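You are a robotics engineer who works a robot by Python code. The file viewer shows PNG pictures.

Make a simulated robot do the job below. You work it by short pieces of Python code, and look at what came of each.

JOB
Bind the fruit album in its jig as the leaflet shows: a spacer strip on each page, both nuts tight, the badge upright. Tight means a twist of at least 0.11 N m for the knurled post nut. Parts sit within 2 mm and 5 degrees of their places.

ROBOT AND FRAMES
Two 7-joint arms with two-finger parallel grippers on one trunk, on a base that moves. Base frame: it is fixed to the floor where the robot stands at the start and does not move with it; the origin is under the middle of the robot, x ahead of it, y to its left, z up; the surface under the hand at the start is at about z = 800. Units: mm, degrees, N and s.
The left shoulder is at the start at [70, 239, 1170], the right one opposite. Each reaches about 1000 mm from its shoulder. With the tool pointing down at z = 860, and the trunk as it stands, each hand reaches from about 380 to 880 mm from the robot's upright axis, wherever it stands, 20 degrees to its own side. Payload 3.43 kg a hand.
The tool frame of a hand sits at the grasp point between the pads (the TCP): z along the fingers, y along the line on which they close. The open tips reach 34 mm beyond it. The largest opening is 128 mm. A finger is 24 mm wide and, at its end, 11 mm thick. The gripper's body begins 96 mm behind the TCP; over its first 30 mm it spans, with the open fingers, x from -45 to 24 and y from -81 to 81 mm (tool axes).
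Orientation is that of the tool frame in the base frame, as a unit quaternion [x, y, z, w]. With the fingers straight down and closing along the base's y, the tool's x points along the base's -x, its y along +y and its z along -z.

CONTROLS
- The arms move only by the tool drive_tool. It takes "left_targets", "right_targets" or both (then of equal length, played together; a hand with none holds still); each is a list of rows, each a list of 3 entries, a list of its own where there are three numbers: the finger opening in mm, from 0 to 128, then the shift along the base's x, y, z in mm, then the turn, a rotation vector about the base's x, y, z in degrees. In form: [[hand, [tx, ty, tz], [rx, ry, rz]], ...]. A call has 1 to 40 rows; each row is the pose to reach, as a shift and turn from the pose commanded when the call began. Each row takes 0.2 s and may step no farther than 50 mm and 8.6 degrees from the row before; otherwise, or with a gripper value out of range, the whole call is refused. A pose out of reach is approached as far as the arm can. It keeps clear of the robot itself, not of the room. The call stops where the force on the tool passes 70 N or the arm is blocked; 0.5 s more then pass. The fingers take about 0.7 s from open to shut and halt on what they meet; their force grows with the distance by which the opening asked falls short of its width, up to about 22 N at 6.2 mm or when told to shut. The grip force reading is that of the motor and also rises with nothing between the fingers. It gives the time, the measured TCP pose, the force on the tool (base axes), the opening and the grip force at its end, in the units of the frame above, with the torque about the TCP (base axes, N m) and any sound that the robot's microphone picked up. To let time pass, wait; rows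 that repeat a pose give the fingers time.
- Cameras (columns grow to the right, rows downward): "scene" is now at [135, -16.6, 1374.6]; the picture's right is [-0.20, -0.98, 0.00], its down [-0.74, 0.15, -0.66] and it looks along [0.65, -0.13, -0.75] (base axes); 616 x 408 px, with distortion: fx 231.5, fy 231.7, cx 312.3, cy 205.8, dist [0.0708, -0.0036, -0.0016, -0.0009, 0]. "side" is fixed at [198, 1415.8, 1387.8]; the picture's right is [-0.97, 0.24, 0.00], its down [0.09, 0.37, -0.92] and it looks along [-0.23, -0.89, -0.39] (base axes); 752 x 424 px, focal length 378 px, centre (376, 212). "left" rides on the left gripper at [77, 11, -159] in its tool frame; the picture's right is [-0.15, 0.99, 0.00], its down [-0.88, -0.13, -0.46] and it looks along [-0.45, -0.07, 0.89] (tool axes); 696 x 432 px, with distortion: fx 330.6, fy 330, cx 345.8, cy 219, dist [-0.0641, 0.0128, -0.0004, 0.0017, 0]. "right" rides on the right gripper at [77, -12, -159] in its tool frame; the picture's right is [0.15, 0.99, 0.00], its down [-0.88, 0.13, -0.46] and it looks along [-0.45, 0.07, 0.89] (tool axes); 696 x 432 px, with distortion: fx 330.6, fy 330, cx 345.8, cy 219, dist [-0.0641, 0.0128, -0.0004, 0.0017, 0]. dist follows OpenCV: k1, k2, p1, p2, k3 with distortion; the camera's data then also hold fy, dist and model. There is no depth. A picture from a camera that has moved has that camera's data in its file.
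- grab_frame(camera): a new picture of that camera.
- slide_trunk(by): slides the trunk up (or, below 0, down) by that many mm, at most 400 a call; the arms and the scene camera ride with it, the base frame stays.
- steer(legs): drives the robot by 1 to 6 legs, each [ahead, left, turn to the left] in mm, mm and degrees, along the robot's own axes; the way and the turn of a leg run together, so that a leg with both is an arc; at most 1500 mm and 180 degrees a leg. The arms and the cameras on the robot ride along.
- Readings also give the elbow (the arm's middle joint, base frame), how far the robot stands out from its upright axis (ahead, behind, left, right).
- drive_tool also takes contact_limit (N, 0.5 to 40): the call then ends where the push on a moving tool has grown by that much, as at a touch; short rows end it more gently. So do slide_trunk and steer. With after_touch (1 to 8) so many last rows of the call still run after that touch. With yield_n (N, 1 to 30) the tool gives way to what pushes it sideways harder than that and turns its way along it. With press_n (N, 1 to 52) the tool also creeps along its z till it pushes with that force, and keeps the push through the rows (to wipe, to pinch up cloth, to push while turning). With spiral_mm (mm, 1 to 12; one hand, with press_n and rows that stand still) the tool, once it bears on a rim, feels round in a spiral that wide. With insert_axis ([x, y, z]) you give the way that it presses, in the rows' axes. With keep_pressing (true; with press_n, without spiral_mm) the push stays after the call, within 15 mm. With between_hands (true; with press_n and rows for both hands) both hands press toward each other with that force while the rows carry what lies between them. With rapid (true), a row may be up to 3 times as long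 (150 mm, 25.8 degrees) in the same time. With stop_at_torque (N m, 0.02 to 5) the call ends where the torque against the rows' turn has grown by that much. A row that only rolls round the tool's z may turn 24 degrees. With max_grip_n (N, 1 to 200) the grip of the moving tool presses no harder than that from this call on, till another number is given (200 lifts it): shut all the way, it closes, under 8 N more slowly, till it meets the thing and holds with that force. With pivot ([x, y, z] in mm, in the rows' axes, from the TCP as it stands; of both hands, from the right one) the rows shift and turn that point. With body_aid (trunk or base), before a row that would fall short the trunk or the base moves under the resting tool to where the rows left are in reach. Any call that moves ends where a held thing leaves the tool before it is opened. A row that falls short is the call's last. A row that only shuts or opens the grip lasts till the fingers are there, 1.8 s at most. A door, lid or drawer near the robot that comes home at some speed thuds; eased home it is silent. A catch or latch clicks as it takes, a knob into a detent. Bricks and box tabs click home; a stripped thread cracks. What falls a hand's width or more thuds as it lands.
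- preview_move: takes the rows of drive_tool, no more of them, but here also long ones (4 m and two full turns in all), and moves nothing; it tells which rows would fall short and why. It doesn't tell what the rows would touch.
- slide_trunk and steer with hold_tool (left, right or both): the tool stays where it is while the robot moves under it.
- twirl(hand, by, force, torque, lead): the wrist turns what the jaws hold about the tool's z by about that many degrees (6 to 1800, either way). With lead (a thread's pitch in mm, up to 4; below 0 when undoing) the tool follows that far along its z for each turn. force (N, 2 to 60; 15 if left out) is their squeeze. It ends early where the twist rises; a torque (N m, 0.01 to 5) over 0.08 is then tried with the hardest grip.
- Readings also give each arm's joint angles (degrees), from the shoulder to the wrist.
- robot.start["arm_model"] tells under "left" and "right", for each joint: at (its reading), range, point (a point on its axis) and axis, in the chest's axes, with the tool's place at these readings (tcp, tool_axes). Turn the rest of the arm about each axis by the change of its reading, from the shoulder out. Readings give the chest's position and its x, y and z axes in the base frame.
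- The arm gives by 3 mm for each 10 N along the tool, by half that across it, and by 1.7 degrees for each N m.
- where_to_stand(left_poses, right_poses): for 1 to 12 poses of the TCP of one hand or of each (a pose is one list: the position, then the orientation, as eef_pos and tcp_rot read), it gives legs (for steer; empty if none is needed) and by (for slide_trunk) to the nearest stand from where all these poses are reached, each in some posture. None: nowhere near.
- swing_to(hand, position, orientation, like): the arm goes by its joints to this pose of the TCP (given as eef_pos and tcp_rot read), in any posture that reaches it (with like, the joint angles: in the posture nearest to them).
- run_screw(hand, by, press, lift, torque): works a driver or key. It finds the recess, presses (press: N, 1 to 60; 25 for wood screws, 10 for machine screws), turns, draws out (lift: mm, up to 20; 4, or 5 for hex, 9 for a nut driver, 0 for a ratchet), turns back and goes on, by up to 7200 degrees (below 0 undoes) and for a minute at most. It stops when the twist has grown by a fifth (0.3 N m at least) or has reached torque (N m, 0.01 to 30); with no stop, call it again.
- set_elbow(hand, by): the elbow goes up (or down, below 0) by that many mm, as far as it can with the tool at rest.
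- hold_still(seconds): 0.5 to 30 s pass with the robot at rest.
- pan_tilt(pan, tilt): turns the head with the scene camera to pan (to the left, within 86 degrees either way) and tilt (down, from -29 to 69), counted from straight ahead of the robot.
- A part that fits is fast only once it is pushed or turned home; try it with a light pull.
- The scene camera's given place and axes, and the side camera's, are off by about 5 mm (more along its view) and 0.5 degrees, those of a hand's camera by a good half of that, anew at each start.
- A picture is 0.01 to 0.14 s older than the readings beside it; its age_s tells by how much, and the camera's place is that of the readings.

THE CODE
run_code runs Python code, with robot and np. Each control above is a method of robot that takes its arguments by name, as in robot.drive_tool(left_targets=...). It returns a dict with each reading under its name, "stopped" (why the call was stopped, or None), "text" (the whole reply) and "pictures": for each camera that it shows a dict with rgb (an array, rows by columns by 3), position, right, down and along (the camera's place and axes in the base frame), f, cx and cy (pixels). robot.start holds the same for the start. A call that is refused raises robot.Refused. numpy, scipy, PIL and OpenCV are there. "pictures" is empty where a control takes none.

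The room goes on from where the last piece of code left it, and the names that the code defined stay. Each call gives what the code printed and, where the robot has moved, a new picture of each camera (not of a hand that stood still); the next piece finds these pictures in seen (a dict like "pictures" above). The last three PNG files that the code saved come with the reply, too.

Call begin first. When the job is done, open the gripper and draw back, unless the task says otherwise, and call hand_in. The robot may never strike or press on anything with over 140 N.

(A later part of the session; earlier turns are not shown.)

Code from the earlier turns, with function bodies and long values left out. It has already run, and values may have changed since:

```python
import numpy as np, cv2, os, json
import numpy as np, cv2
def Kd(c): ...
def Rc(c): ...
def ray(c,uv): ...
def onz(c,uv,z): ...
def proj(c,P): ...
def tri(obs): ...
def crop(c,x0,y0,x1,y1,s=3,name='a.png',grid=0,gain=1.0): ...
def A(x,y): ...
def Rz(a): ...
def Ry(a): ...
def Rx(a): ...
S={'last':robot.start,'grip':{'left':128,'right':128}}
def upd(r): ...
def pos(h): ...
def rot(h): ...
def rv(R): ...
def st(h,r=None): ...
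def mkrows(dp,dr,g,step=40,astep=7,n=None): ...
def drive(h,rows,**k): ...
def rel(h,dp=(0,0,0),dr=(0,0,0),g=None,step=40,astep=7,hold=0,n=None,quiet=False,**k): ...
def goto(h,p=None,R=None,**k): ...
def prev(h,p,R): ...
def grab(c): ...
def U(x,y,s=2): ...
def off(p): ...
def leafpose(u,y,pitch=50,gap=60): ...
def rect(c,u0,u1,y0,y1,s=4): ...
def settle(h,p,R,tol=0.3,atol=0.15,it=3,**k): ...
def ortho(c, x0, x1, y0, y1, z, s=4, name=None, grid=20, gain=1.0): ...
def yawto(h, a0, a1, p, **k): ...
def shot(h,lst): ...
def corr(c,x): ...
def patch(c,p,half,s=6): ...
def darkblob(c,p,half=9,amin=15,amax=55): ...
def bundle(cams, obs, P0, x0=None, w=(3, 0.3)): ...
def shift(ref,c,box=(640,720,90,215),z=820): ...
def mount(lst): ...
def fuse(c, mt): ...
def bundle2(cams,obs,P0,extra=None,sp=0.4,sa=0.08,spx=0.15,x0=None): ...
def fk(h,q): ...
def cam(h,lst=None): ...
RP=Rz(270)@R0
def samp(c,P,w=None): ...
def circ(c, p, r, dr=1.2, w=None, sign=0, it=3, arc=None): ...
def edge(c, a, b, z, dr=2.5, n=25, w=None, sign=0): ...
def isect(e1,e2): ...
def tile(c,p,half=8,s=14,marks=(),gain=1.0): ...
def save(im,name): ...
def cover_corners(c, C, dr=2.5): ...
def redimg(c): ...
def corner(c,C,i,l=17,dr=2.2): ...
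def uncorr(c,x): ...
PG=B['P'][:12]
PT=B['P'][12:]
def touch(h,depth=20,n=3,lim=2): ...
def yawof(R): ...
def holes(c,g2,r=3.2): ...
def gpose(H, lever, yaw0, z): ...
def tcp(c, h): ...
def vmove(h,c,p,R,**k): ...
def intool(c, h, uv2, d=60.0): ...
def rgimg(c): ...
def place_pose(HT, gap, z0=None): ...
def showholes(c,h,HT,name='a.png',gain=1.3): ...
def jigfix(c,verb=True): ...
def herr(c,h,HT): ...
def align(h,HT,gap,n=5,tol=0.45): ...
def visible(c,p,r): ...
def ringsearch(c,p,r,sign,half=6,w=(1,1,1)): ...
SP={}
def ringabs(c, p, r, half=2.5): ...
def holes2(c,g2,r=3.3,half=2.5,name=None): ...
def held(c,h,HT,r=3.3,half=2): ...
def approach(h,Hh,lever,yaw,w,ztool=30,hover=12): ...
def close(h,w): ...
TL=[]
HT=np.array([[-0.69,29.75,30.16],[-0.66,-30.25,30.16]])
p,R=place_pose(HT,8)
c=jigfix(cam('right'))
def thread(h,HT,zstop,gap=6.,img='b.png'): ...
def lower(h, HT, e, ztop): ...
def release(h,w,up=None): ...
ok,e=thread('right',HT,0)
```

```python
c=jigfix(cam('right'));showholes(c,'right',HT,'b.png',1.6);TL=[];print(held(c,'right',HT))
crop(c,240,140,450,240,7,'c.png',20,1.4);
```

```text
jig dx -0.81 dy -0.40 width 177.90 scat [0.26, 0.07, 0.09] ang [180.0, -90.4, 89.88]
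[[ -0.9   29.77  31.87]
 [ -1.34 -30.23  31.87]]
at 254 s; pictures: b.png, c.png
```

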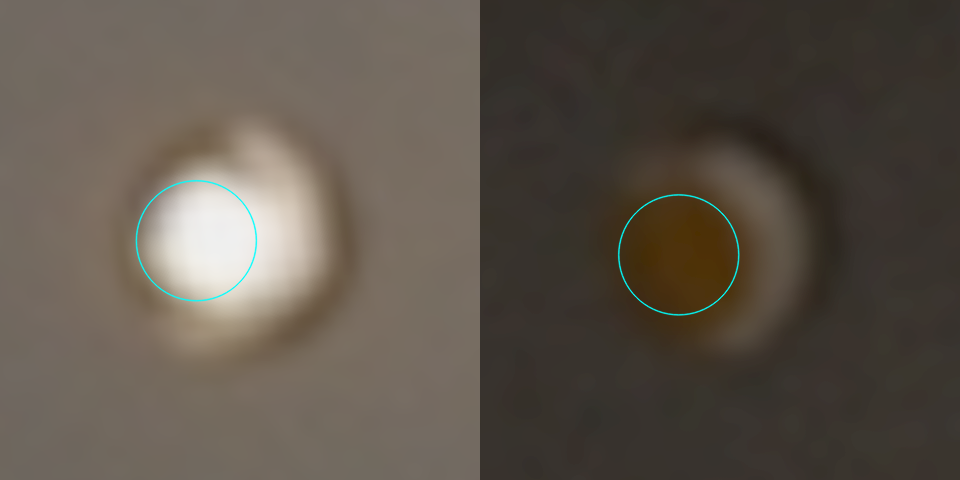

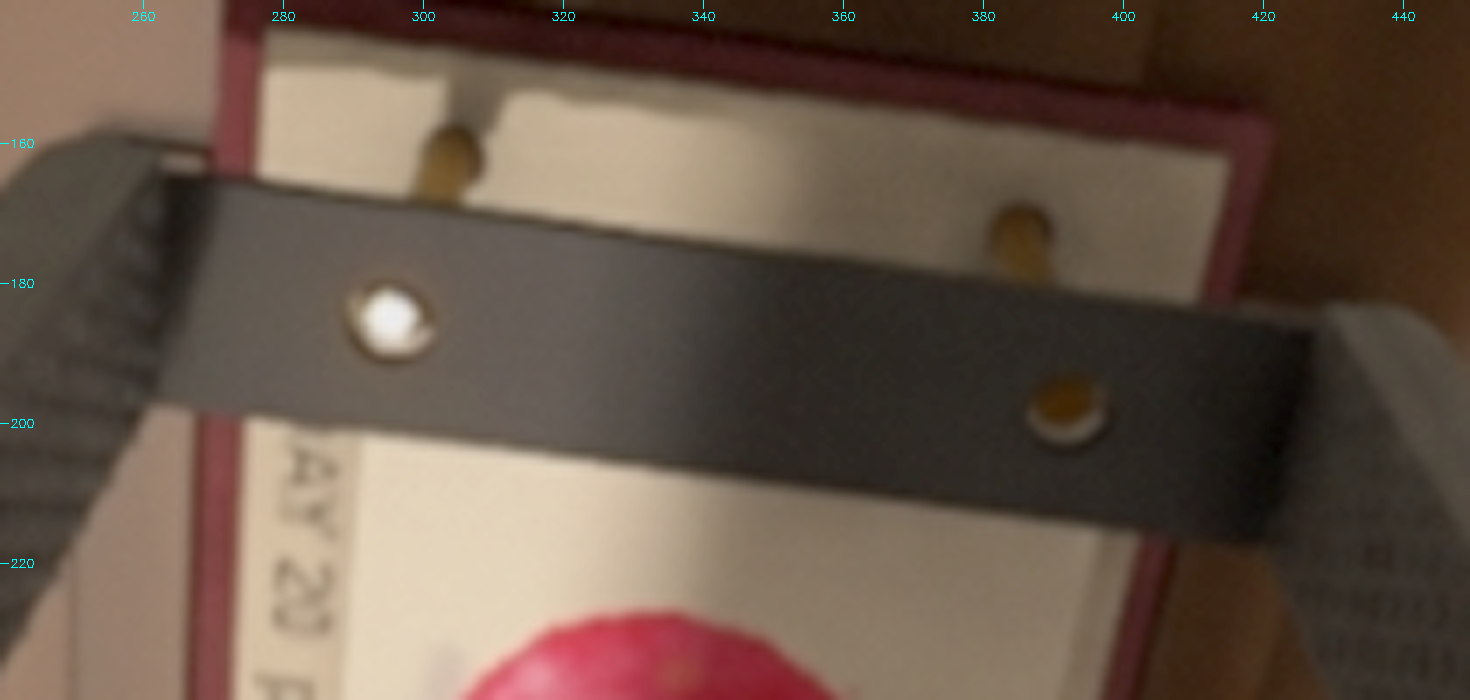

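```python
rel('right',(-.1,.8,.3),hold=2)
c=jigfix(cam('right'));e=herr(c,'right',HT);print(e.ravel())
r=rel('right',(0,0,-9),step=1,contact_limit=2.5,hold=1)
c=jigfix(cam('right'));e=herr(c,'right',HT);print(e.ravel())
if not r['stopped']: z=lower('right',HT,e,834.5)
```

```text
right t=254.3 p [617.8 -95.5 909. ] rv [ -0.13  -0.25 -90.16] F [ 0.8  0.6 -0.6] T [0.01 0.01 0.02] w 99.5 gf 21.9 stop: None
  jig dx -0.89 dy -0.47 width 177.82 scat [0.2, 0.07, 0.07] ang [179.71, -90.35, 89.74]
[ 0.27 -0.73  1.48  0.29 -0.63  1.52]
right t=256.6 p [617.9 -95.3 899.3] rv [ -0.13  -0.25 -90.16] F [-1.6 -0.1 -0.6] T [-0.02  0.01  0.  ] w 99.5 gf 21.5 stop: None
  jig dx -1.35 dy 0.12 width 178.07 scat [0.13, 0.09, 0.09] ang [179.61, -90.58, 89.73]
[ 0.42 -0.58 -7.55  0.44 -0.52 -7.54]
right t=261.0 p [617.1 -94.7 866. ] rv [ -0.13  -0.25 -90.16] F [0.4 0.1 1.3] T [ 0.02 -0.04  0.01] w 99.5 gf 21.9 stop: stopped in row 19 (right hand): the force on the tool changed by as much as was asked; the commanded pose now lies on the row's line, as far along as the tool got
  jig dx -1.67 dy -0.03 width 177.43 scat [0.15, 0.06, 0.09] ang [179.74, -90.5, 89.82]
down [  0.02  -0.33 -41.07   0.04  -0.3  -40.98] top at 835.4572394399305 want 834.5
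at 261 s; pictures: scene, right, side
```

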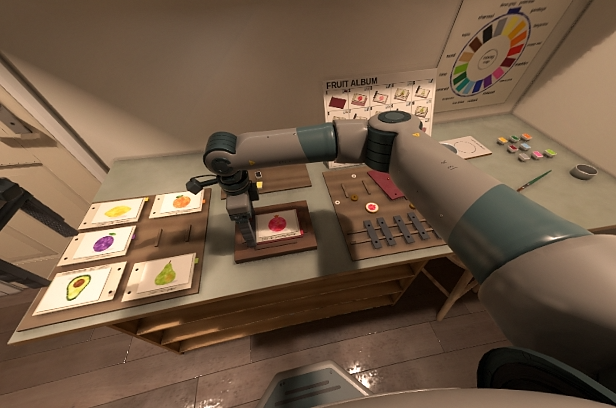

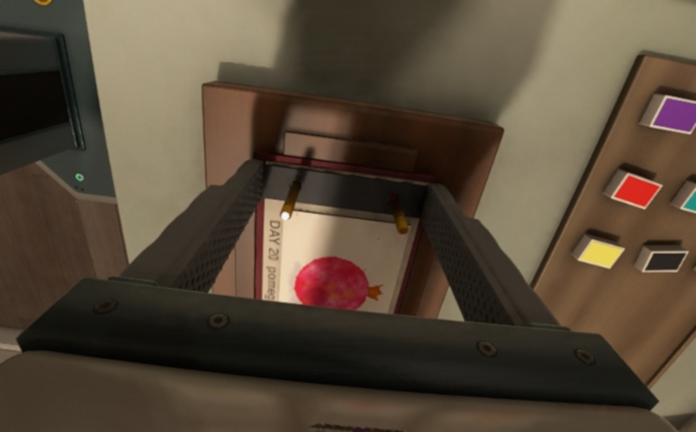

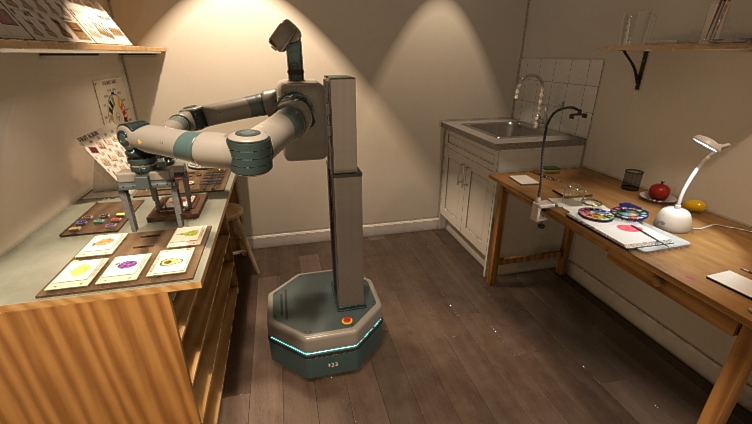

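```python
release('right',110)
c=jigfix(cam('right'));ortho(c,550,690,-250,-60,834,6,'a.png',10,1.3)
goto('right',(540,-446,930),RP,quiet=True)
TL=[]
HT=approach('left',PG[8:10],50,90,110,ztool=29.5)
print(S['last']['left_joint angles'])
save(np.hstack(TL),'b.png')
```

```text
right t=263.8 p [616.5 -93.9 936.5] rv [ -0.13  -0.25 -90.16] F [ 0.1 -0.1 -0.4] T [-0.03 -0.05 -0.01] w 109.5 gf 0.1 stop: None
  jig dx -1.31 dy 0.38 width 178.00 scat [0.16, 0.07, 0.1] ang [179.62, -90.62, 89.82]
off [ 1.09 -0.28 11.61] len 59.85820632193977
off [0.65 0.05 6.85] len 60.10639036259117
left t=270.7 p [542.1 292.8 844.9] rv [ 0.25 -0.25 90.  ] F [0.  0.5 0.3] T [-0.01  0.   -0.02] w 110.3 gf 0.1 stop: None
in tool [ 50.11  30.16  27.58  50.41 -29.84  27.58]
in tool [ 49.74  29.79  29.47  50.02 -30.21  29.47]
[63.3, 76.2, -76.4, 112.6, 79.1, -81.0, 126.7]
at 272 s; pictures: scene, right, left, side, a.png, b.png
```

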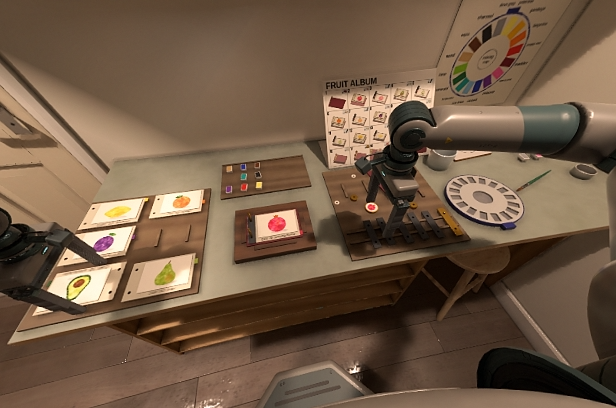

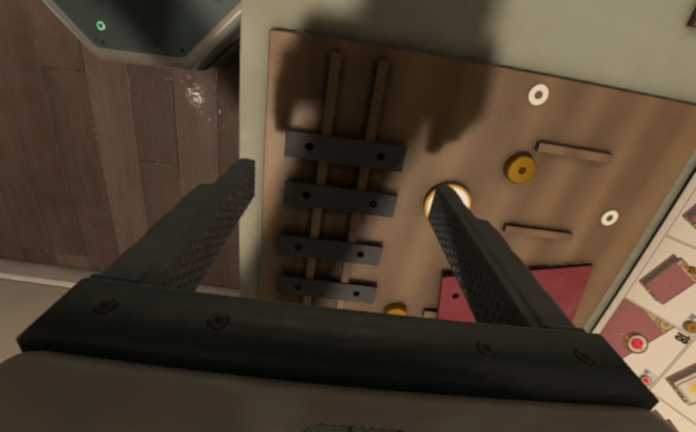

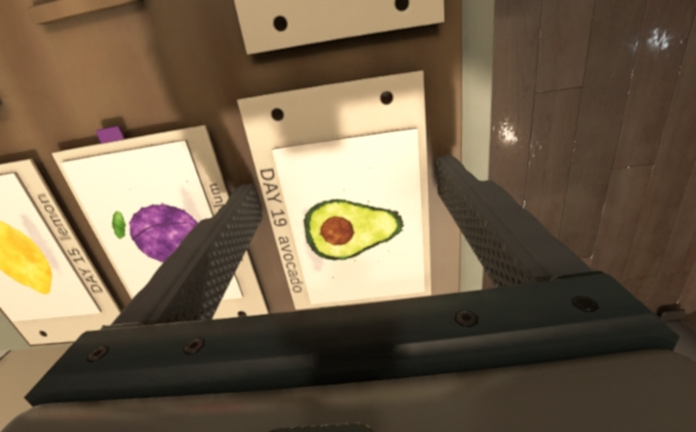

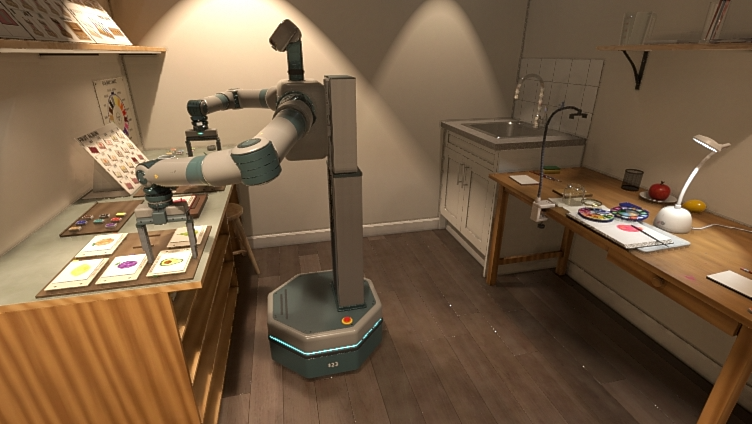

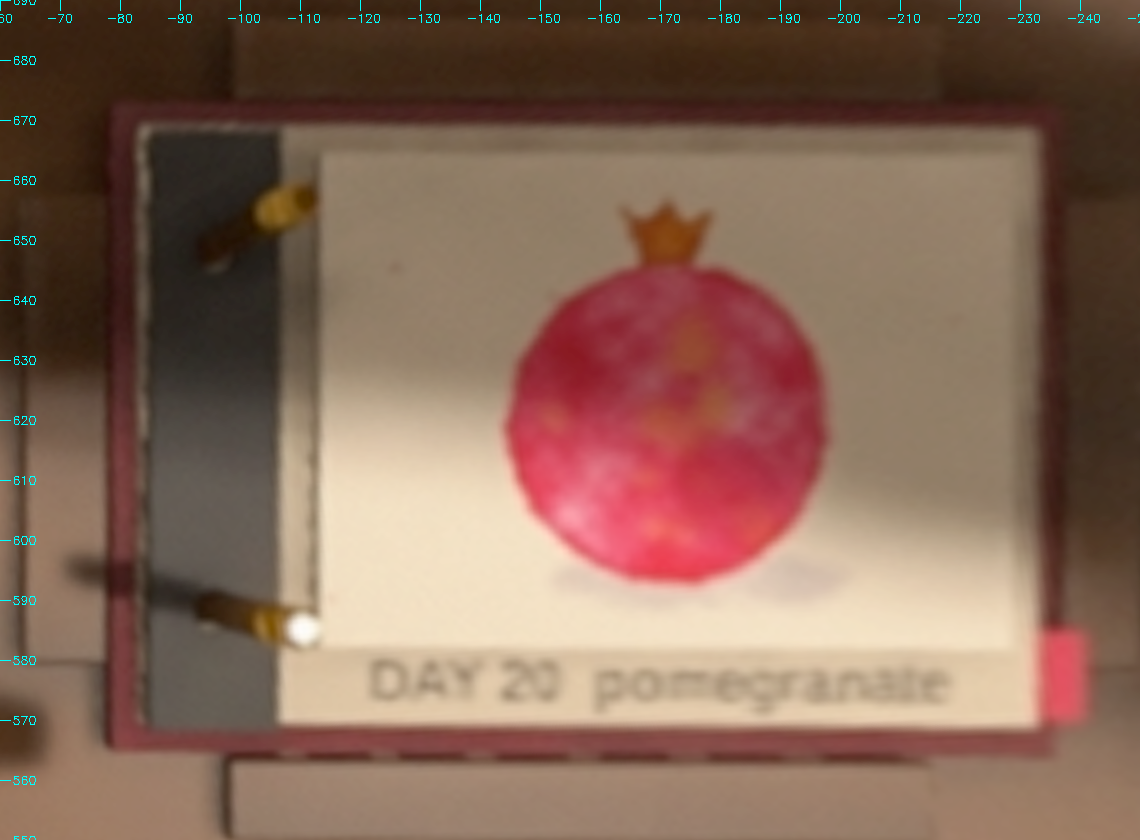

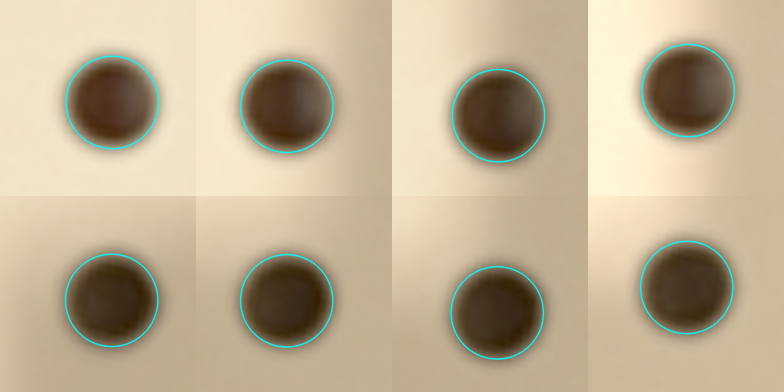

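```python
def grip_lift(h,HT,w,lo,hi):
    close(h,w)
    c=cam(h);HT=held(c,h,HT);print('held',HT.ravel())
    assert lo<S['last'][h+'_grip_width']<hi
    rel(h,(0,0,15),step=4,hold=1,quiet=True)
    c=cam(h);H2=held(c,h,HT);print('lifted',H2.ravel(),S['last'][h+'_grip_width'])
    assert lo<S['last'][h+'_grip_width']<hi
    rel(h,(0,0,940-pos(h)[2]),step=20,quiet=True)
    return HT
def carry(h,HT):
    p,R=place_pose(HT,30);goto(h,p,R,step=25,hold=2,quiet=True)
    c=jigfix(cam(h));print('over',held(c,h,HT).ravel())
    p,R=place_pose(HT,7);vmove(h,c,p,R,step=8,hold=2,quiet=True)
TL=[]
HT=grip_lift('left',HT,92,97,101)
yawto('left',450,270,(600,200,940));print(S['last']['left_joint angles'])
carry('left',HT)
ok,e=thread('left',HT,0)
if ok: z=lower('left',HT,e,836.5)
save(np.hstack(TL),'a.png')
```

```text
left t=273.1 p [543.6 292.8 847.6] rv [ 0.   -0.38 90.  ] F [1.5 1.  0.8] T [0.05 0.02 0.  ] w 99.1 gf 21.9 stop: None
held [ 49.98  30.47  29.28  50.31 -29.53  29.28]
lifted [ 50.04  30.47  29.11  50.4  -29.53  29.11] 99.0
[77.0, 64.0, -75.3, 112.3, 86.0, -94.9, -42.5]
  jig dx -0.37 dy -0.26 width 177.87 scat [0.28, 0.07, 0.17] ang [179.74, -90.59, 89.79]
over [ 49.69  30.5   29.07  50.17 -29.5   29.07]
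  jig dx 0.70 dy -0.45 width 177.39 scat [0.29, 0.05, 0.13] ang [179.87, -90.41, 89.79]
err [-0.29  1.34  7.2  -0.27  1.51  7.36]
  jig dx -0.21 dy 0.03 width 177.98 scat [0.27, 0.08, 0.14] ang [179.44, -90.41, 89.79]
err [0.01 0.47 5.94 0.03 0.56 6.01]
  jig dx -0.27 dy 0.08 width 177.83 scat [0.28, 0.07, 0.24] ang [179.59, -90.49, 89.3]
err [0.31 0.11 5.94 0.33 0.2  6.01]
left t=290.2 p [ 618.8 -146.4  898.8] rv [  0.25   0.13 -89.84] F [-0.5  1.2  0.6] T [ 0.05  0.03 -0.03] w 99.0 gf 21.4 stop: None
  jig dx 0.20 dy -0.01 width 177.31 scat [0.39, 0.06, 0.15] ang [179.44, -90.46, 89.43]
after [ 0.95 -0.38 -6.99  0.97 -0.3  -6.91]
left t=294.6 p [ 617.8 -145.5  865.7] rv [ -0.13  -0.25 -89.84] F [-0.3 -0.1  0.1] T [-0.04 -0.01 -0.01] w 99.0 gf 22.4 stop: stopped in row 19 (left hand): the force on the tool changed by as much as was asked; the commanded pose now lies on the row's line, as far along as the tool got
  jig dx -0.55 dy -0.73 width 176.63 scat [0.39, 0.05, 0.1] ang [179.66, -90.38, 89.62]
down [  0.26   0.84 -40.89   0.28   0.9  -40.85] top at 835.6104808001554 want 836.5
at 295 s; pictures: scene, left, side, b.png, a.png
```

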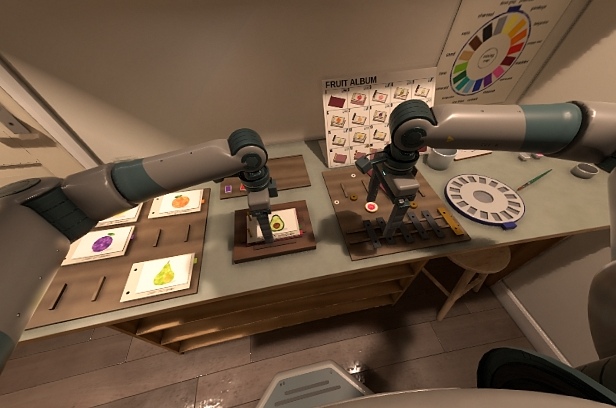

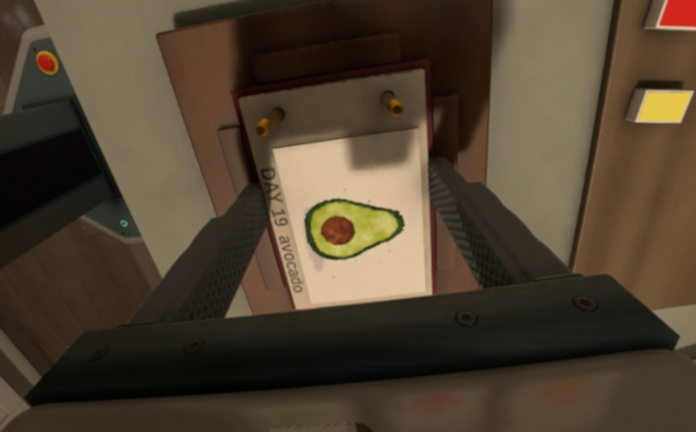

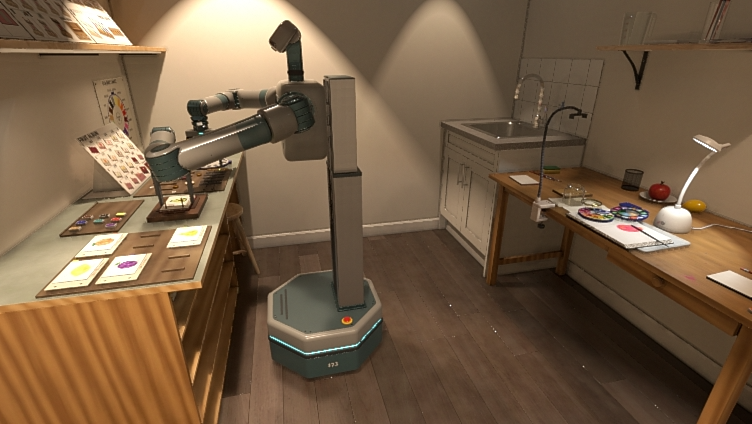

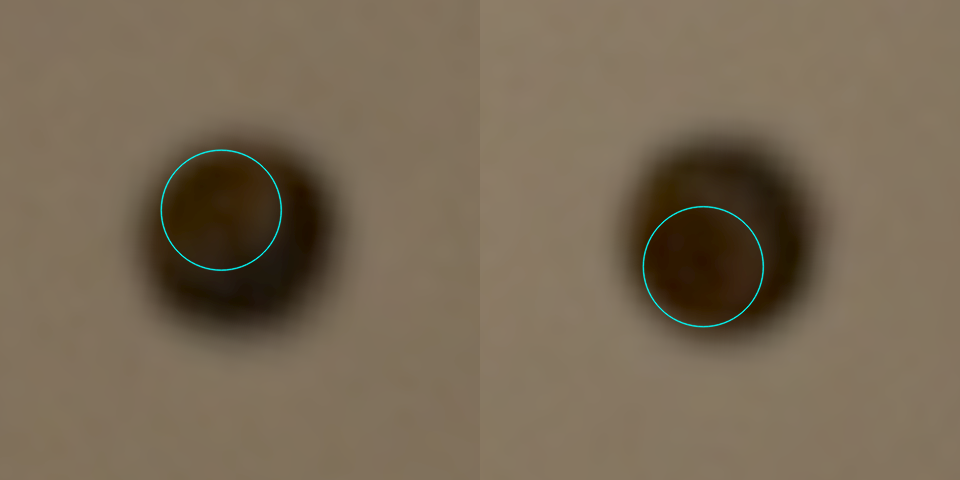

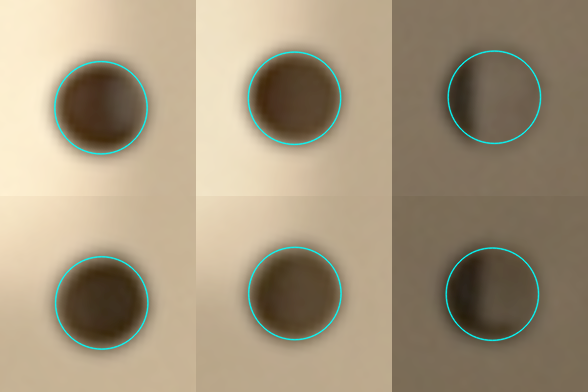

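```python
def look(h,z,name):
    c=jigfix(cam(h));ortho(c,550,690,-250,-60,z,5,name,10,1.3);return c
release('left',110);look('left',835.5,'a.png')
goto('left',(740,160,940),RP,quiet=True)
TL=[]
HT=approach('right',np.array(SP[1]),0,-90,112,ztool=30)
HT=grip_lift('right',HT,92,97,101)
carry('right',HT)
ok,e=thread('right',HT,0)
if ok: z=lower('right',HT,e,837)
save(np.hstack(TL),'c.png')
```

```text
left t=297.7 p [ 618.7 -145.3  934.6] rv [ -0.13  -0.25 -89.84] F [ 0.7  0.4 -0.2] T [ 0.01  0.01 -0.01] w 110.0 gf 0.0 stop: None
  jig dx 0.31 dy -0.25 width 178.03 scat [0.23, 0.07, 0.14] ang [179.76, -90.47, 89.77]
off [-0.24 -1.82  9.08] len 60.103759438096915
off [-1.7  -0.35  5.66] len 59.96608711327275
right t=305.8 p [ 539.8 -445.5  849.3] rv [ -0.13  -0.25 -90.16] F [-0.5 -0.4 -0.3] T [ 0.03  0.   -0.04] w 111.5 gf 0.0 stop: None
in tool [ -0.23  30.14  30.33  -0.21 -29.86  30.33]
right t=307.8 p [ 539.6 -445.2  849.2] rv [ -0.25  -0.13 -90.16] F [-0.4  0.7 -0.4] T [ 0.01 -0.03  0.03] w 99.4 gf 21.2 stop: None
held [ -0.46  29.69  29.89  -0.55 -30.31  29.89]
lifted [ -0.71  29.72  30.02  -0.83 -30.28  30.02] 99.4
  jig dx -1.29 dy -0.10 width 177.90 scat [0.17, 0.07, 0.11] ang [179.51, -90.69, 89.57]
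over [ -0.8   29.75  31.62  -0.89 -30.25  31.62]
  jig dx -2.07 dy -0.40 width 177.89 scat [0.12, 0.08, 0.08] ang [179.68, -90.4, 89.8]
err [-1.13  0.96  7.76 -1.12  0.5   7.3 ]
  jig dx -1.57 dy -0.07 width 177.62 scat [0.13, 0.05, 0.09] ang [179.73, -90.57, 89.84]
err [-0.45 -0.62  5.31 -0.44 -0.54  4.8 ]
  jig dx -0.58 dy 0.31 width 177.37 scat [0.12, 0.06, 0.1] ang [179.73, -90.4, 89.88]
err [0.58 0.25 4.88 0.59 0.36 4.37]
  jig dx -1.72 dy 0.56 width 177.76 scat [0.14, 0.04, 0.1] ang [179.72, -90.67, 89.97]
err [0.4  0.47 6.27 0.42 0.58 5.82]
  jig dx -1.71 dy 0.49 width 177.73 scat [0.15, 0.03, 0.11] ang [179.69, -90.62, 89.95]
err [0.39 0.54 6.27 0.41 0.65 5.82]
  jig dx -1.41 dy 0.05 width 177.21 scat [0.18, 0.03, 0.1] ang [179.72, -90.54, 89.81]
err [ 0.04 -0.43  6.55  0.06 -0.36  6.12]
right t=321.0 p [617.1 -94.3 908. ] rv [ -0.25   0.38 -90.16] F [ 0.5  0.1 -0.3] T [-0.01 -0.02  0.02] w 99.4 gf 21.5 stop: stopped in row 7 (right hand): the force on the tool changed by as much as was asked; the commanded pose now lies on the row's line, as far along as the tool got
  jig dx -1.20 dy 0.07 width 177.87 scat [0.17, 0.07, 0.07] ang [179.67, -90.58, 89.88]
after [-1.2   0.43  1.33 -1.18  0.55  0.9 ]
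at 321 s; pictures: scene, right, left, side, a.png, b.png, c.png
```

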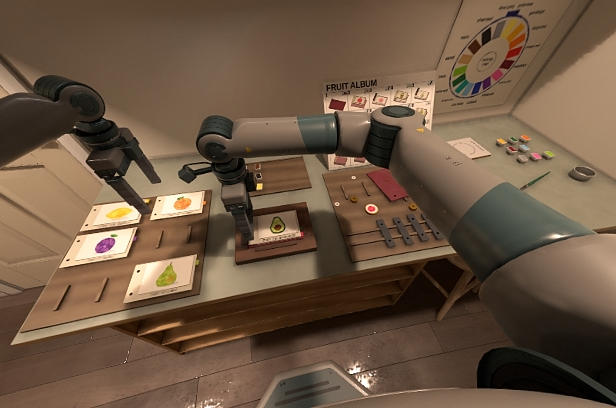

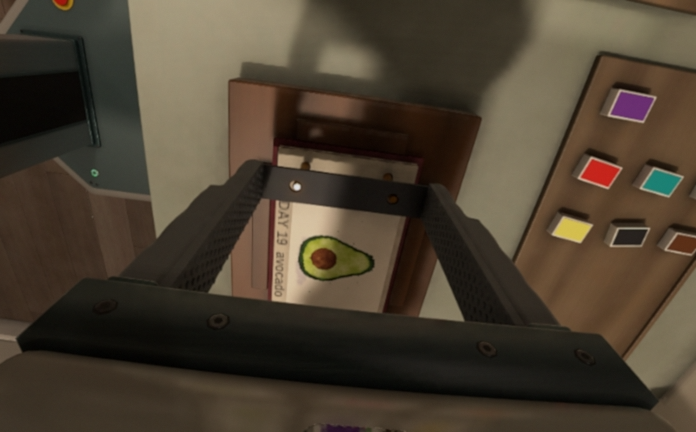

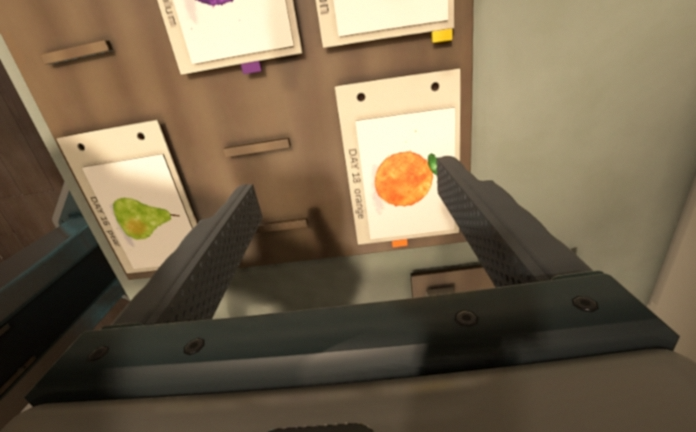

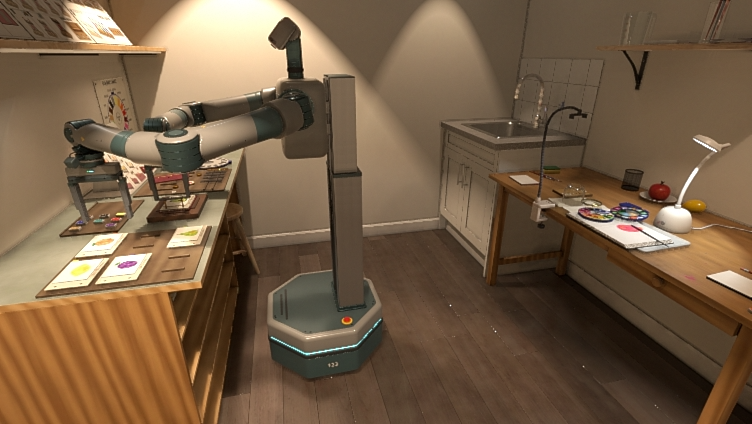

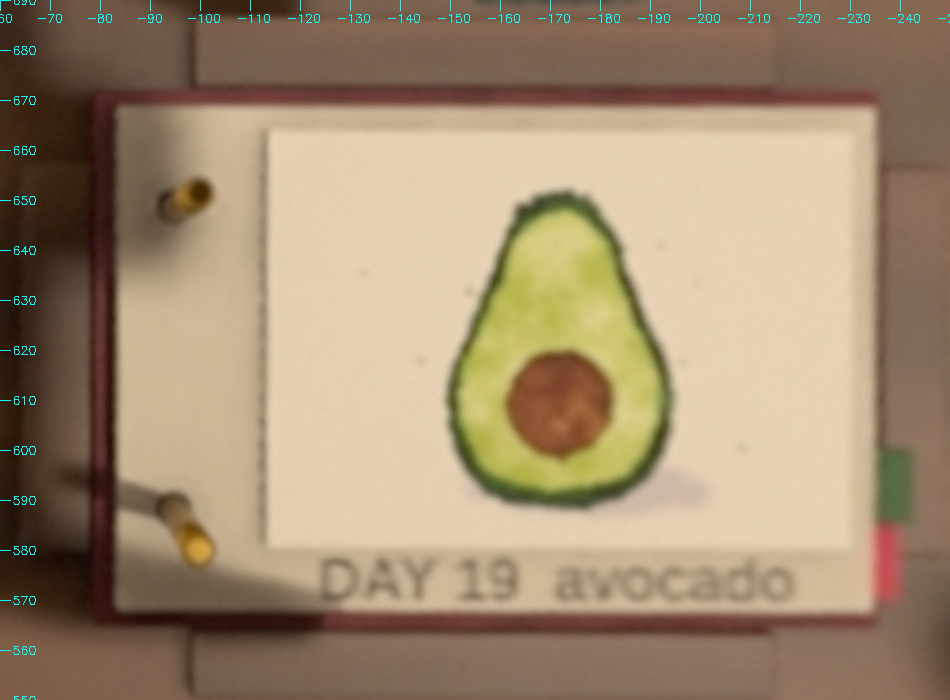

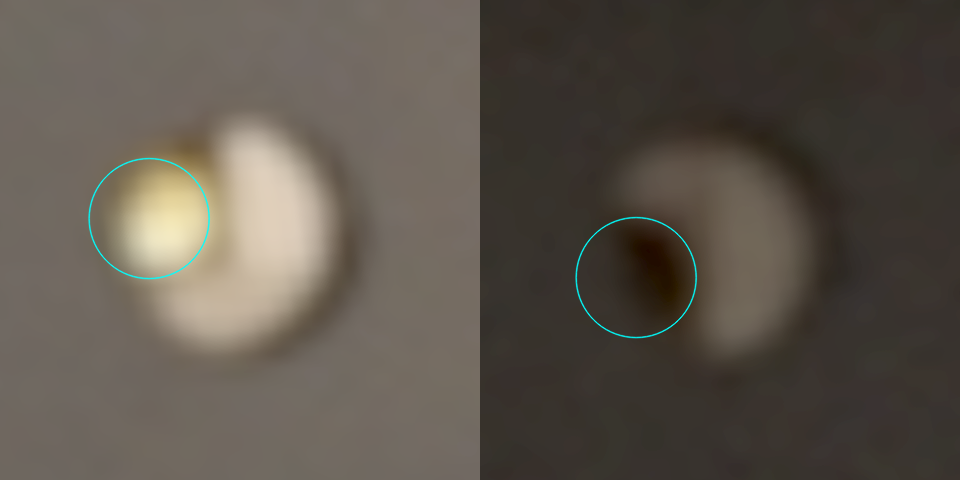

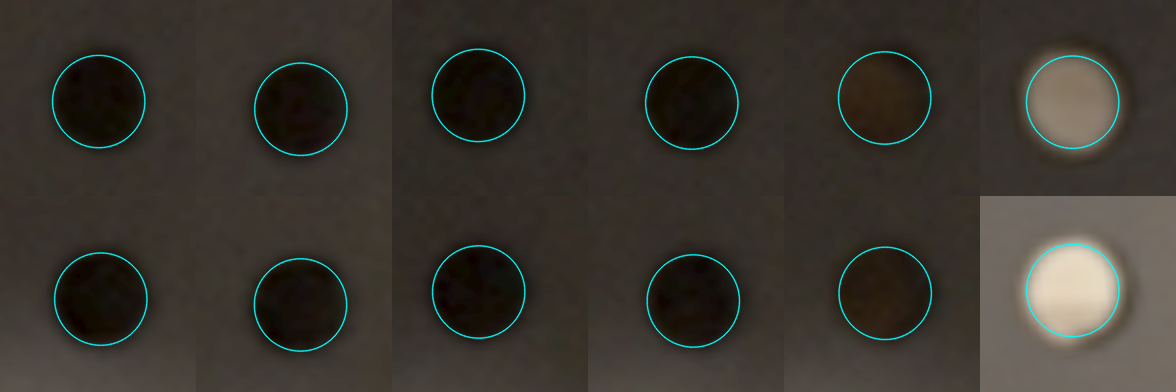

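```python
def retry(h,HT,n=5):
    for k in range(n):
        c=jigfix(cam(h),False);e=herr(c,h,HT);m=e.mean(0);print('retry',e.ravel())
        if np.linalg.norm(m[:2])>.4:
            rel(h,(-m[0],-m[1],.4),hold=2,quiet=True)
            c=jigfix(cam(h),False);e=herr(c,h,HT);m=e.mean(0);print('  now',e.ravel())
        r=rel(h,(-.5*m[0],-.5*m[1],-(m[2]+7)),step=1,contact_limit=2.5,hold=1)
        if not r['stopped']: break
    c=jigfix(cam(h),False);e=herr(c,h,HT);print('after',e.ravel())
    return (not r['stopped']),e
ok,e=retry('right',HT)
if ok: z=lower('right',HT,e,837)
```

```text
retry [-1.19  0.41  1.33 -1.17  0.53  0.9 ]
  now [ 0.01  0.25  0.54  0.03  0.34 -0.02]
right t=323.8 p [616.9 -95.1 900.1] rv [ -0.25   0.38 -90.16] F [ 1.3 -0.5  0.2] T [ 0.01 -0.01  0.01] w 99.4 gf 22.0 stop: None
after [ 0.27 -0.22 -6.18  0.29 -0.17 -6.66]
right t=325.0 p [618.7 -96.6 896.6] rv [ -0.25   0.51 -90.16] F [ 0.1  0.4 -0.5] T [0.01 0.   0.04] w 99.4 gf 21.6 stop: stopped in row 4 (right hand): the force on the tool changed by as much as was asked; the commanded pose now lies on the row's line, as far along as the tool got
  jig dx -1.14 dy -0.63 width 177.44 scat [0.18, 0.08, 0.09] ang [179.73, -90.51, 89.93]
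down [ 0.5  -0.97 -9.36  0.52 -0.82 -9.85] top at 866.8794080769469 want 837
at 325 s; pictures: scene, right, side
```

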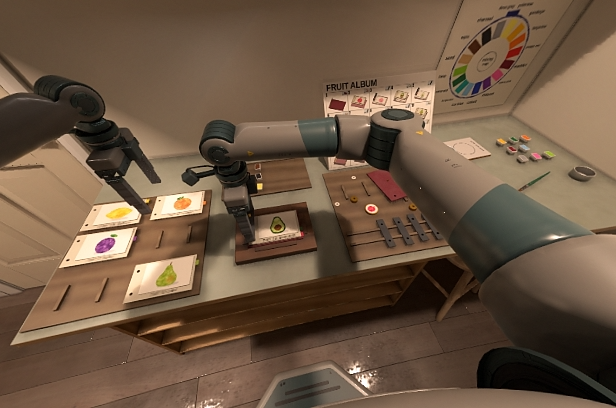

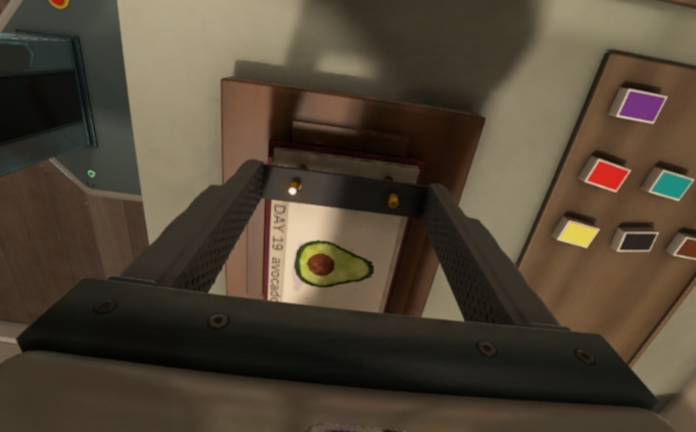

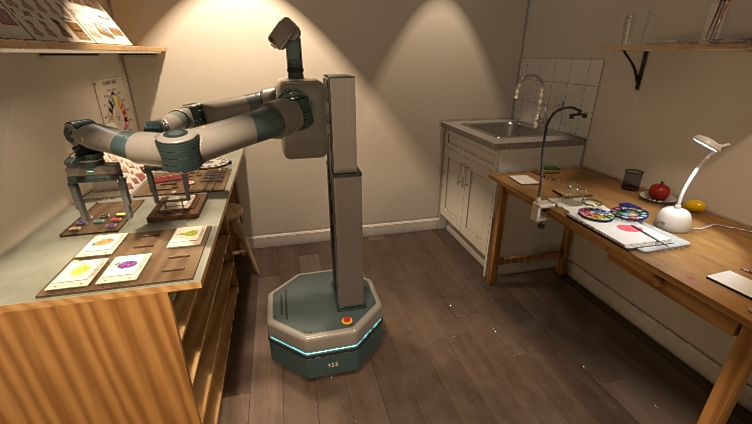

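```python
def lower_all(h,HT,ztop):
    for k in range(5):
        c=jigfix(cam(h),False);e=herr(c,h,HT);m=e.mean(0)
        if k and np.linalg.norm(m[:2])>.5 or np.linalg.norm(m[:2])>.8:
            rel(h,(-.8*m[0],-.8*m[1],0),hold=2,quiet=True);c=jigfix(cam(h),False);e=herr(c,h,HT)
        z=lower(h,HT,e,ztop)
        if z<ztop+3: return z
    return z
z=lower_all('right',HT,837.5)
```

```text
right t=329.7 p [617.4 -95.1 870.5] rv [ -0.25   0.25 -90.24] F [-0.6  0.5  1.1] T [-0.02 -0.06 -0.03] w 99.4 gf 21.6 stop: stopped in row 17 (right hand): the force on the tool changed by as much as was asked; the commanded pose now lies on the row's line, as far along as the tool got
  jig dx -0.88 dy 0.25 width 177.34 scat [0.14, 0.06, 0.06] ang [179.72, -90.57, 89.77]
down [ -0.24   0.01 -36.16  -0.23   0.04 -36.51] top at 840.1476009135304 want 837.5
at 330 s; pictures: scene, right, side
```

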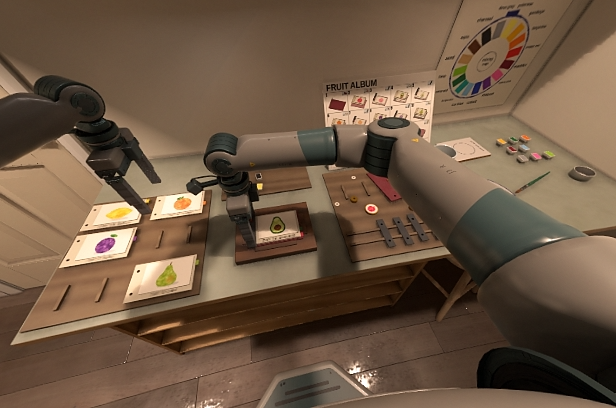

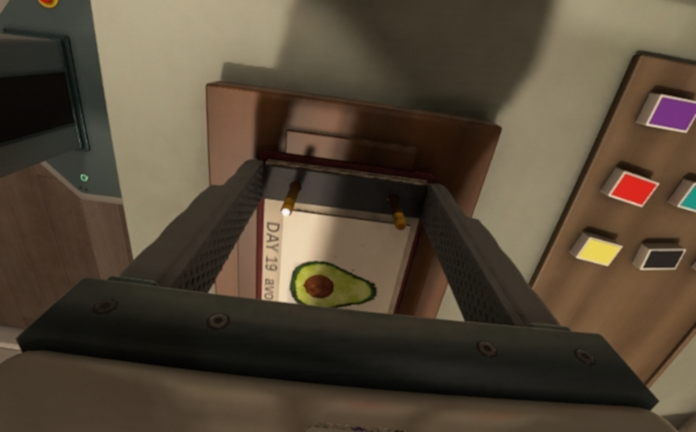

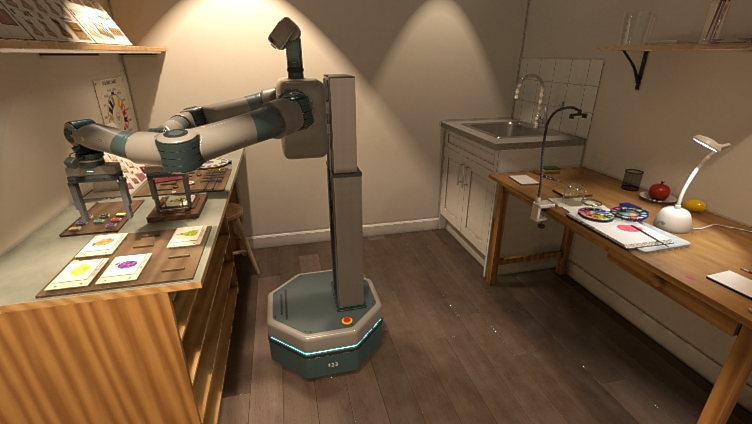

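```python
release('right',110);look('right',838.5,'a.png')
goto('right',(540,-490,930),RP,quiet=True)
def do_part(h,Hh,lever,yaw,w,ztool,ztop,wc=92,lo=97,hi=101):
    global HT,TL
    TL=[]
    HT=approach(h,Hh,lever,yaw,w,ztool=ztool)
    assert abs(HT[:,2].mean()-ztool)<1.3 and abs(HT[:,1].mean())<1.5
    HT=grip_lift(h,HT,wc,lo,hi)
    carry(h,HT)
    ok,e=thread(h,HT,0)
    if not ok: ok,e=retry(h,HT)
    assert ok
    return lower_all(h,HT,ztop)
z=do_part('left',PG[0:2],50,270,110,29.5,840.5)
```

```text
right t=332.9 p [619.4 -94.3 936.1] rv [ -0.38   0.25 -90.32] F [-0.2  1.2  0.1] T [0.02 0.   0.  ] w 109.4 gf 0.1 stop: None
  jig dx -1.41 dy -0.30 width 177.89 scat [0.19, 0.04, 0.09] ang [179.63, -90.44, 89.57]
off [-0.12  1.77  9.24] len 59.96256707616654
off [1.9  0.66 6.08] len 59.91265687156963
left t=340.4 p [786.3 150.7 846.9] rv [ -0.13  -0.25 -90.32] F [ 0.1 -0.3  0.3] T [-0.01  0.    0.01] w 110.0 gf 0.0 stop: None
in tool [ 50.28  29.39  29.    50.25 -30.61  29.  ]
left t=342.0 p [786.6 150.4 846.7] rv [ -0.25  -0.   -90.32] F [ 0.6 -0.8  0.5] T [ 0.    0.02 -0.01] w 99.0 gf 21.7 stop: None
held [ 50.62  30.19  28.84  50.7  -29.81  28.84]
lifted [ 50.82  30.16  28.78  50.84 -29.84  28.78] 99.0
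  jig dx 0.71 dy -0.07 width 176.34 scat [0.89, 1.37, 1.48] ang [178.01, -90.39, 90.34]
over [ 52.01  30.39  35.06  48.36 -29.5   35.06]
  jig dx -0.49 dy -1.38 width 177.92 scat [0.33, 0.06, 0.16] ang [179.49, -90.48, 89.85]
err [0.66 0.31 8.17 0.68 0.29 8.13]
  jig dx -0.47 dy -0.73 width 177.41 scat [0.3, 0.06, 0.13] ang [179.44, -90.35, 89.84]
err [-0.    1.22  4.65  0.02  1.23  4.61]
  jig dx -0.68 dy -0.27 width 177.58 scat [0.33, 0.08, 0.1] ang [179.59, -90.41, 89.9]
err [-0.16 -0.38  5.99 -0.14 -0.41  5.89]
left t=358.2 p [ 617.7 -147.   898.7] rv [ -0.     0.13 -90.16] F [-0.6  0.6  0. ] T [-0.01  0.    0.02] w 92.1 gf 0.1 stop: None
  jig dx -1.05 dy 0.34 width 177.51 scat [0.41, 0.06, 0.17] ang [179.43, -90.38, 89.73]
after [ 0.81 -0.26 -6.57  0.83 -0.28 -6.61]
left t=362.8 p [ 616.1 -147.4  873.2] rv [  0.13   0.13 -90.16] F [-0.2 -0.6  0.2] T [ 0.    0.   -0.06] w 92.1 gf 0.0 stop: stopped in row 17 (left hand): the force on the tool changed by as much as was asked; the commanded pose now lies on the row's line, as far along as the tool got
  jig dx -0.53 dy -1.48 width 177.76 scat [0.61, 0.05, 0.1] ang [178.8, -90.38, 89.84]
down [ -0.69  -0.52 -32.49  -0.67  -0.55 -32.42] top at 844.0270422764609 want 840.5
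left t=364.6 p [ 616.6 -147.1  873.2] rv [  0.13   0.13 -90.16] F [-0.1 -0.5  1.2] T [-0.03 -0.03 -0.03] w 92.1 gf 0.0 stop: stopped in row 3 (left hand): the force on the tool changed by as much as was asked; the commanded pose now lies on the row's line, as far along as the tool got
  jig dx -0.55 dy -1.02 width 177.78 scat [0.57, 0.06, 0.11] ang [179.27, -90.32, 89.88]
down [ -0.16  -0.22 -32.55  -0.14  -0.26 -32.46] top at 843.9754184082974 want 840.5
left t=365.7 p [ 616.4 -146.5  873.1] rv [  0.13   0.13 -90.16] F [-0.4  0.9 -0.3] T [ 0.03 -0.03  0.04] w 92.1 gf 0.2 stop: stopped in row 3 (left hand): the force on the tool changed by as much as was asked; the commanded pose now lies on the row's line, as far along as the tool got
  jig dx -0.51 dy -0.26 width 177.42 scat [0.56, 0.07, 0.15] ang [178.87, -90.45, 89.83]
down [ -0.01   0.47 -32.86   0.01   0.47 -32.81] top at 843.6501440479558 want 840.5
left t=367.1 p [ 617.9 -146.1  870.9] rv [ -0.     0.13 -90.16] F [0.7 0.3 0.7] T [0.02 0.01 0.01] w 92.1 gf 0.0 stop: stopped in row 4 (left hand): the force on the tool changed by as much as was asked; the commanded pose now lies on the row's line, as far along as the tool got
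  jig dx 0.11 dy -0.24 width 178.03 scat [0.61, 0.05, 0.14] ang [179.84, -90.31, 89.81]
down [ -0.18   0.42 -34.6   -0.16   0.44 -34.65] top at 841.8573358504157 want 840.5
at 367 s; pictures: scene, right, left, side, a.png, b.png
```

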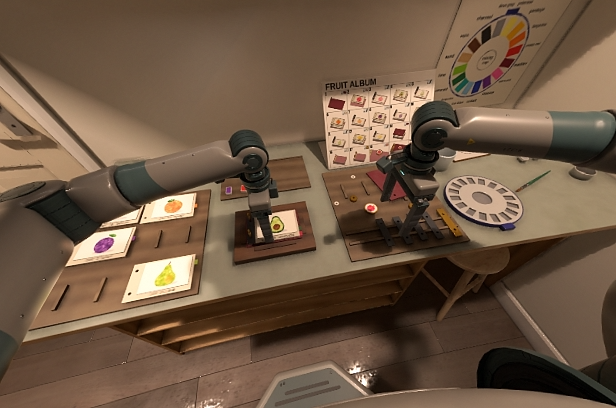

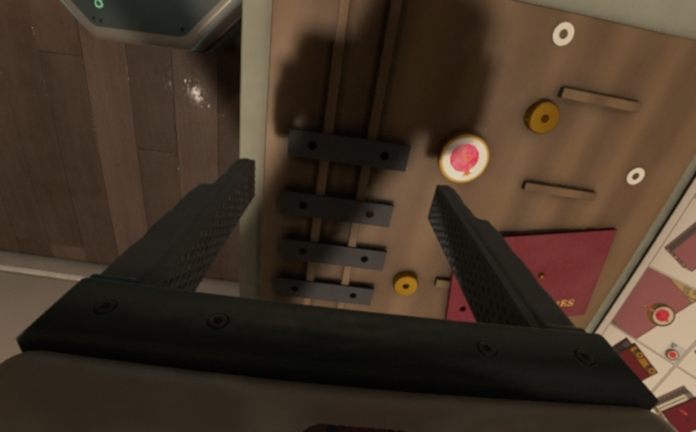

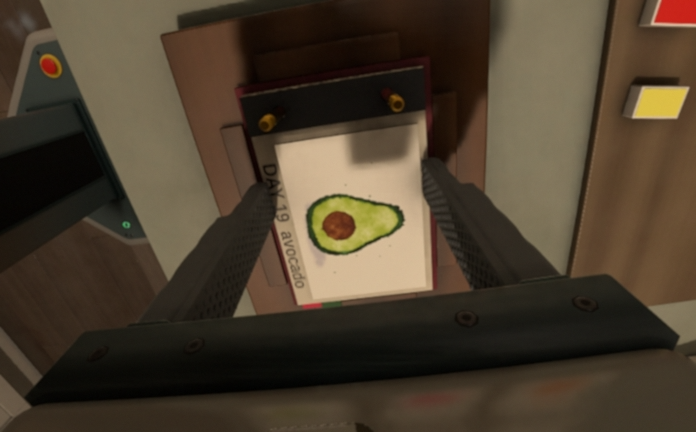

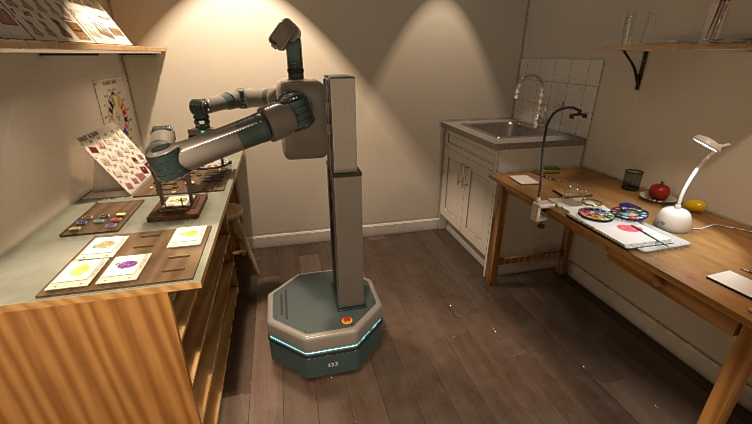

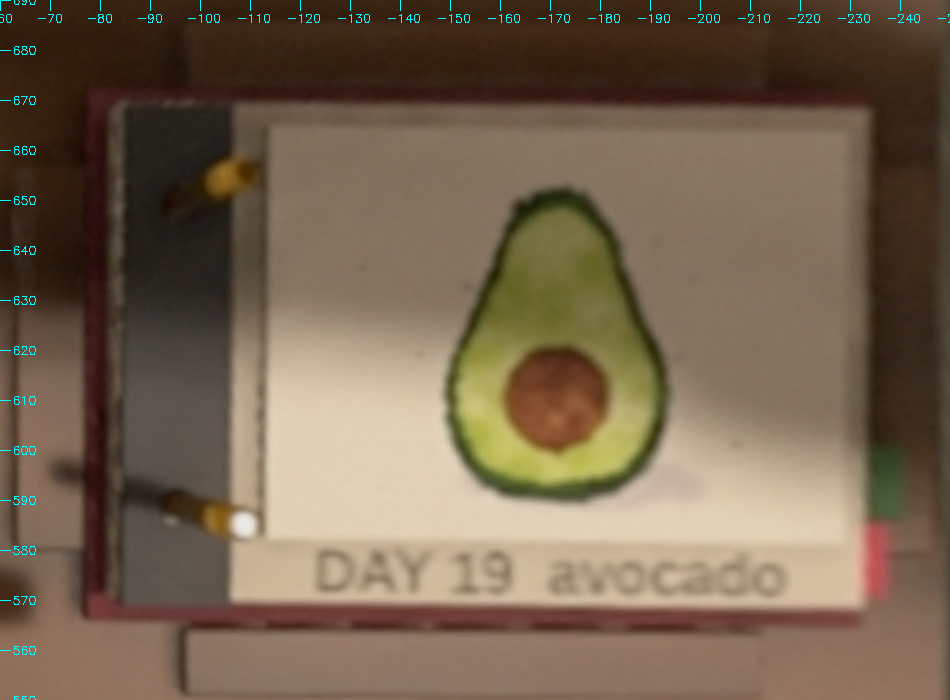

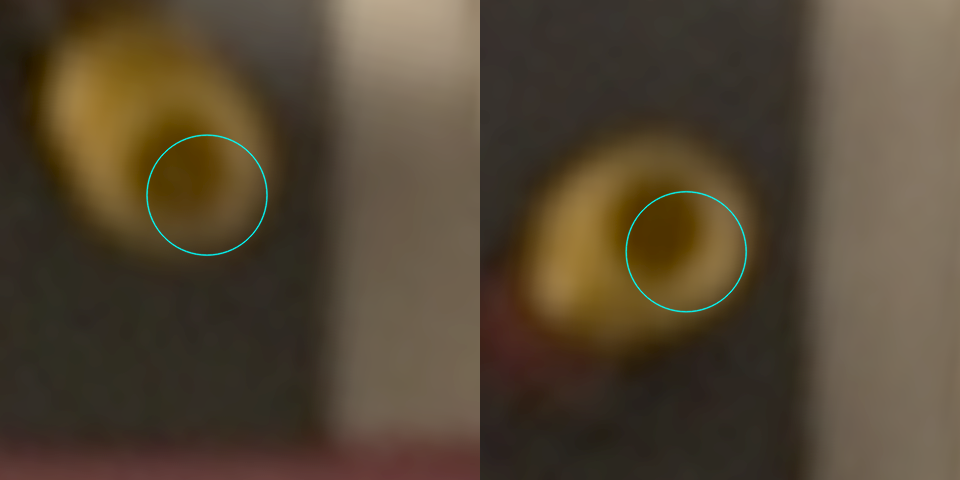

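```python
rel('left',(0,0,65),step=10,hold=1)
look('left',838.5,'a.png')
goto('left',(740,140,940),RP,g=110,hold=2)
c=cam('left');ortho(c,600,880,20,300,817.6,4,'b.png',20)
save(np.hstack(TL),'c.png')
print(os.listdir('pics')[-5:])
```

```text
left t=369.1 p [ 617.  -146.4  935.5] rv [ -0.     0.13 -90.16] F [ 0.1  0.8 -0.3] T [ 0.01  0.01 -0.02] w 92.1 gf 0.0 stop: None
  jig dx -0.29 dy -0.11 width 177.91 scat [0.23, 0.08, 0.2] ang [179.74, -90.49, 90.03]
left t=371.2 p [739.4 141.4 941.8] rv [ -0.13   0.13 -90.16] F [ 0.3 -1.6  0.1] T [ 0.02 -0.02  0.  ] w 110.0 gf 0.0 stop: None
['398_right.json', '008_right.png', '161_left.json', '061_left.png', '017_right.png']
at 371 s; pictures: scene, left, side, a.png, b.png, c.png
```

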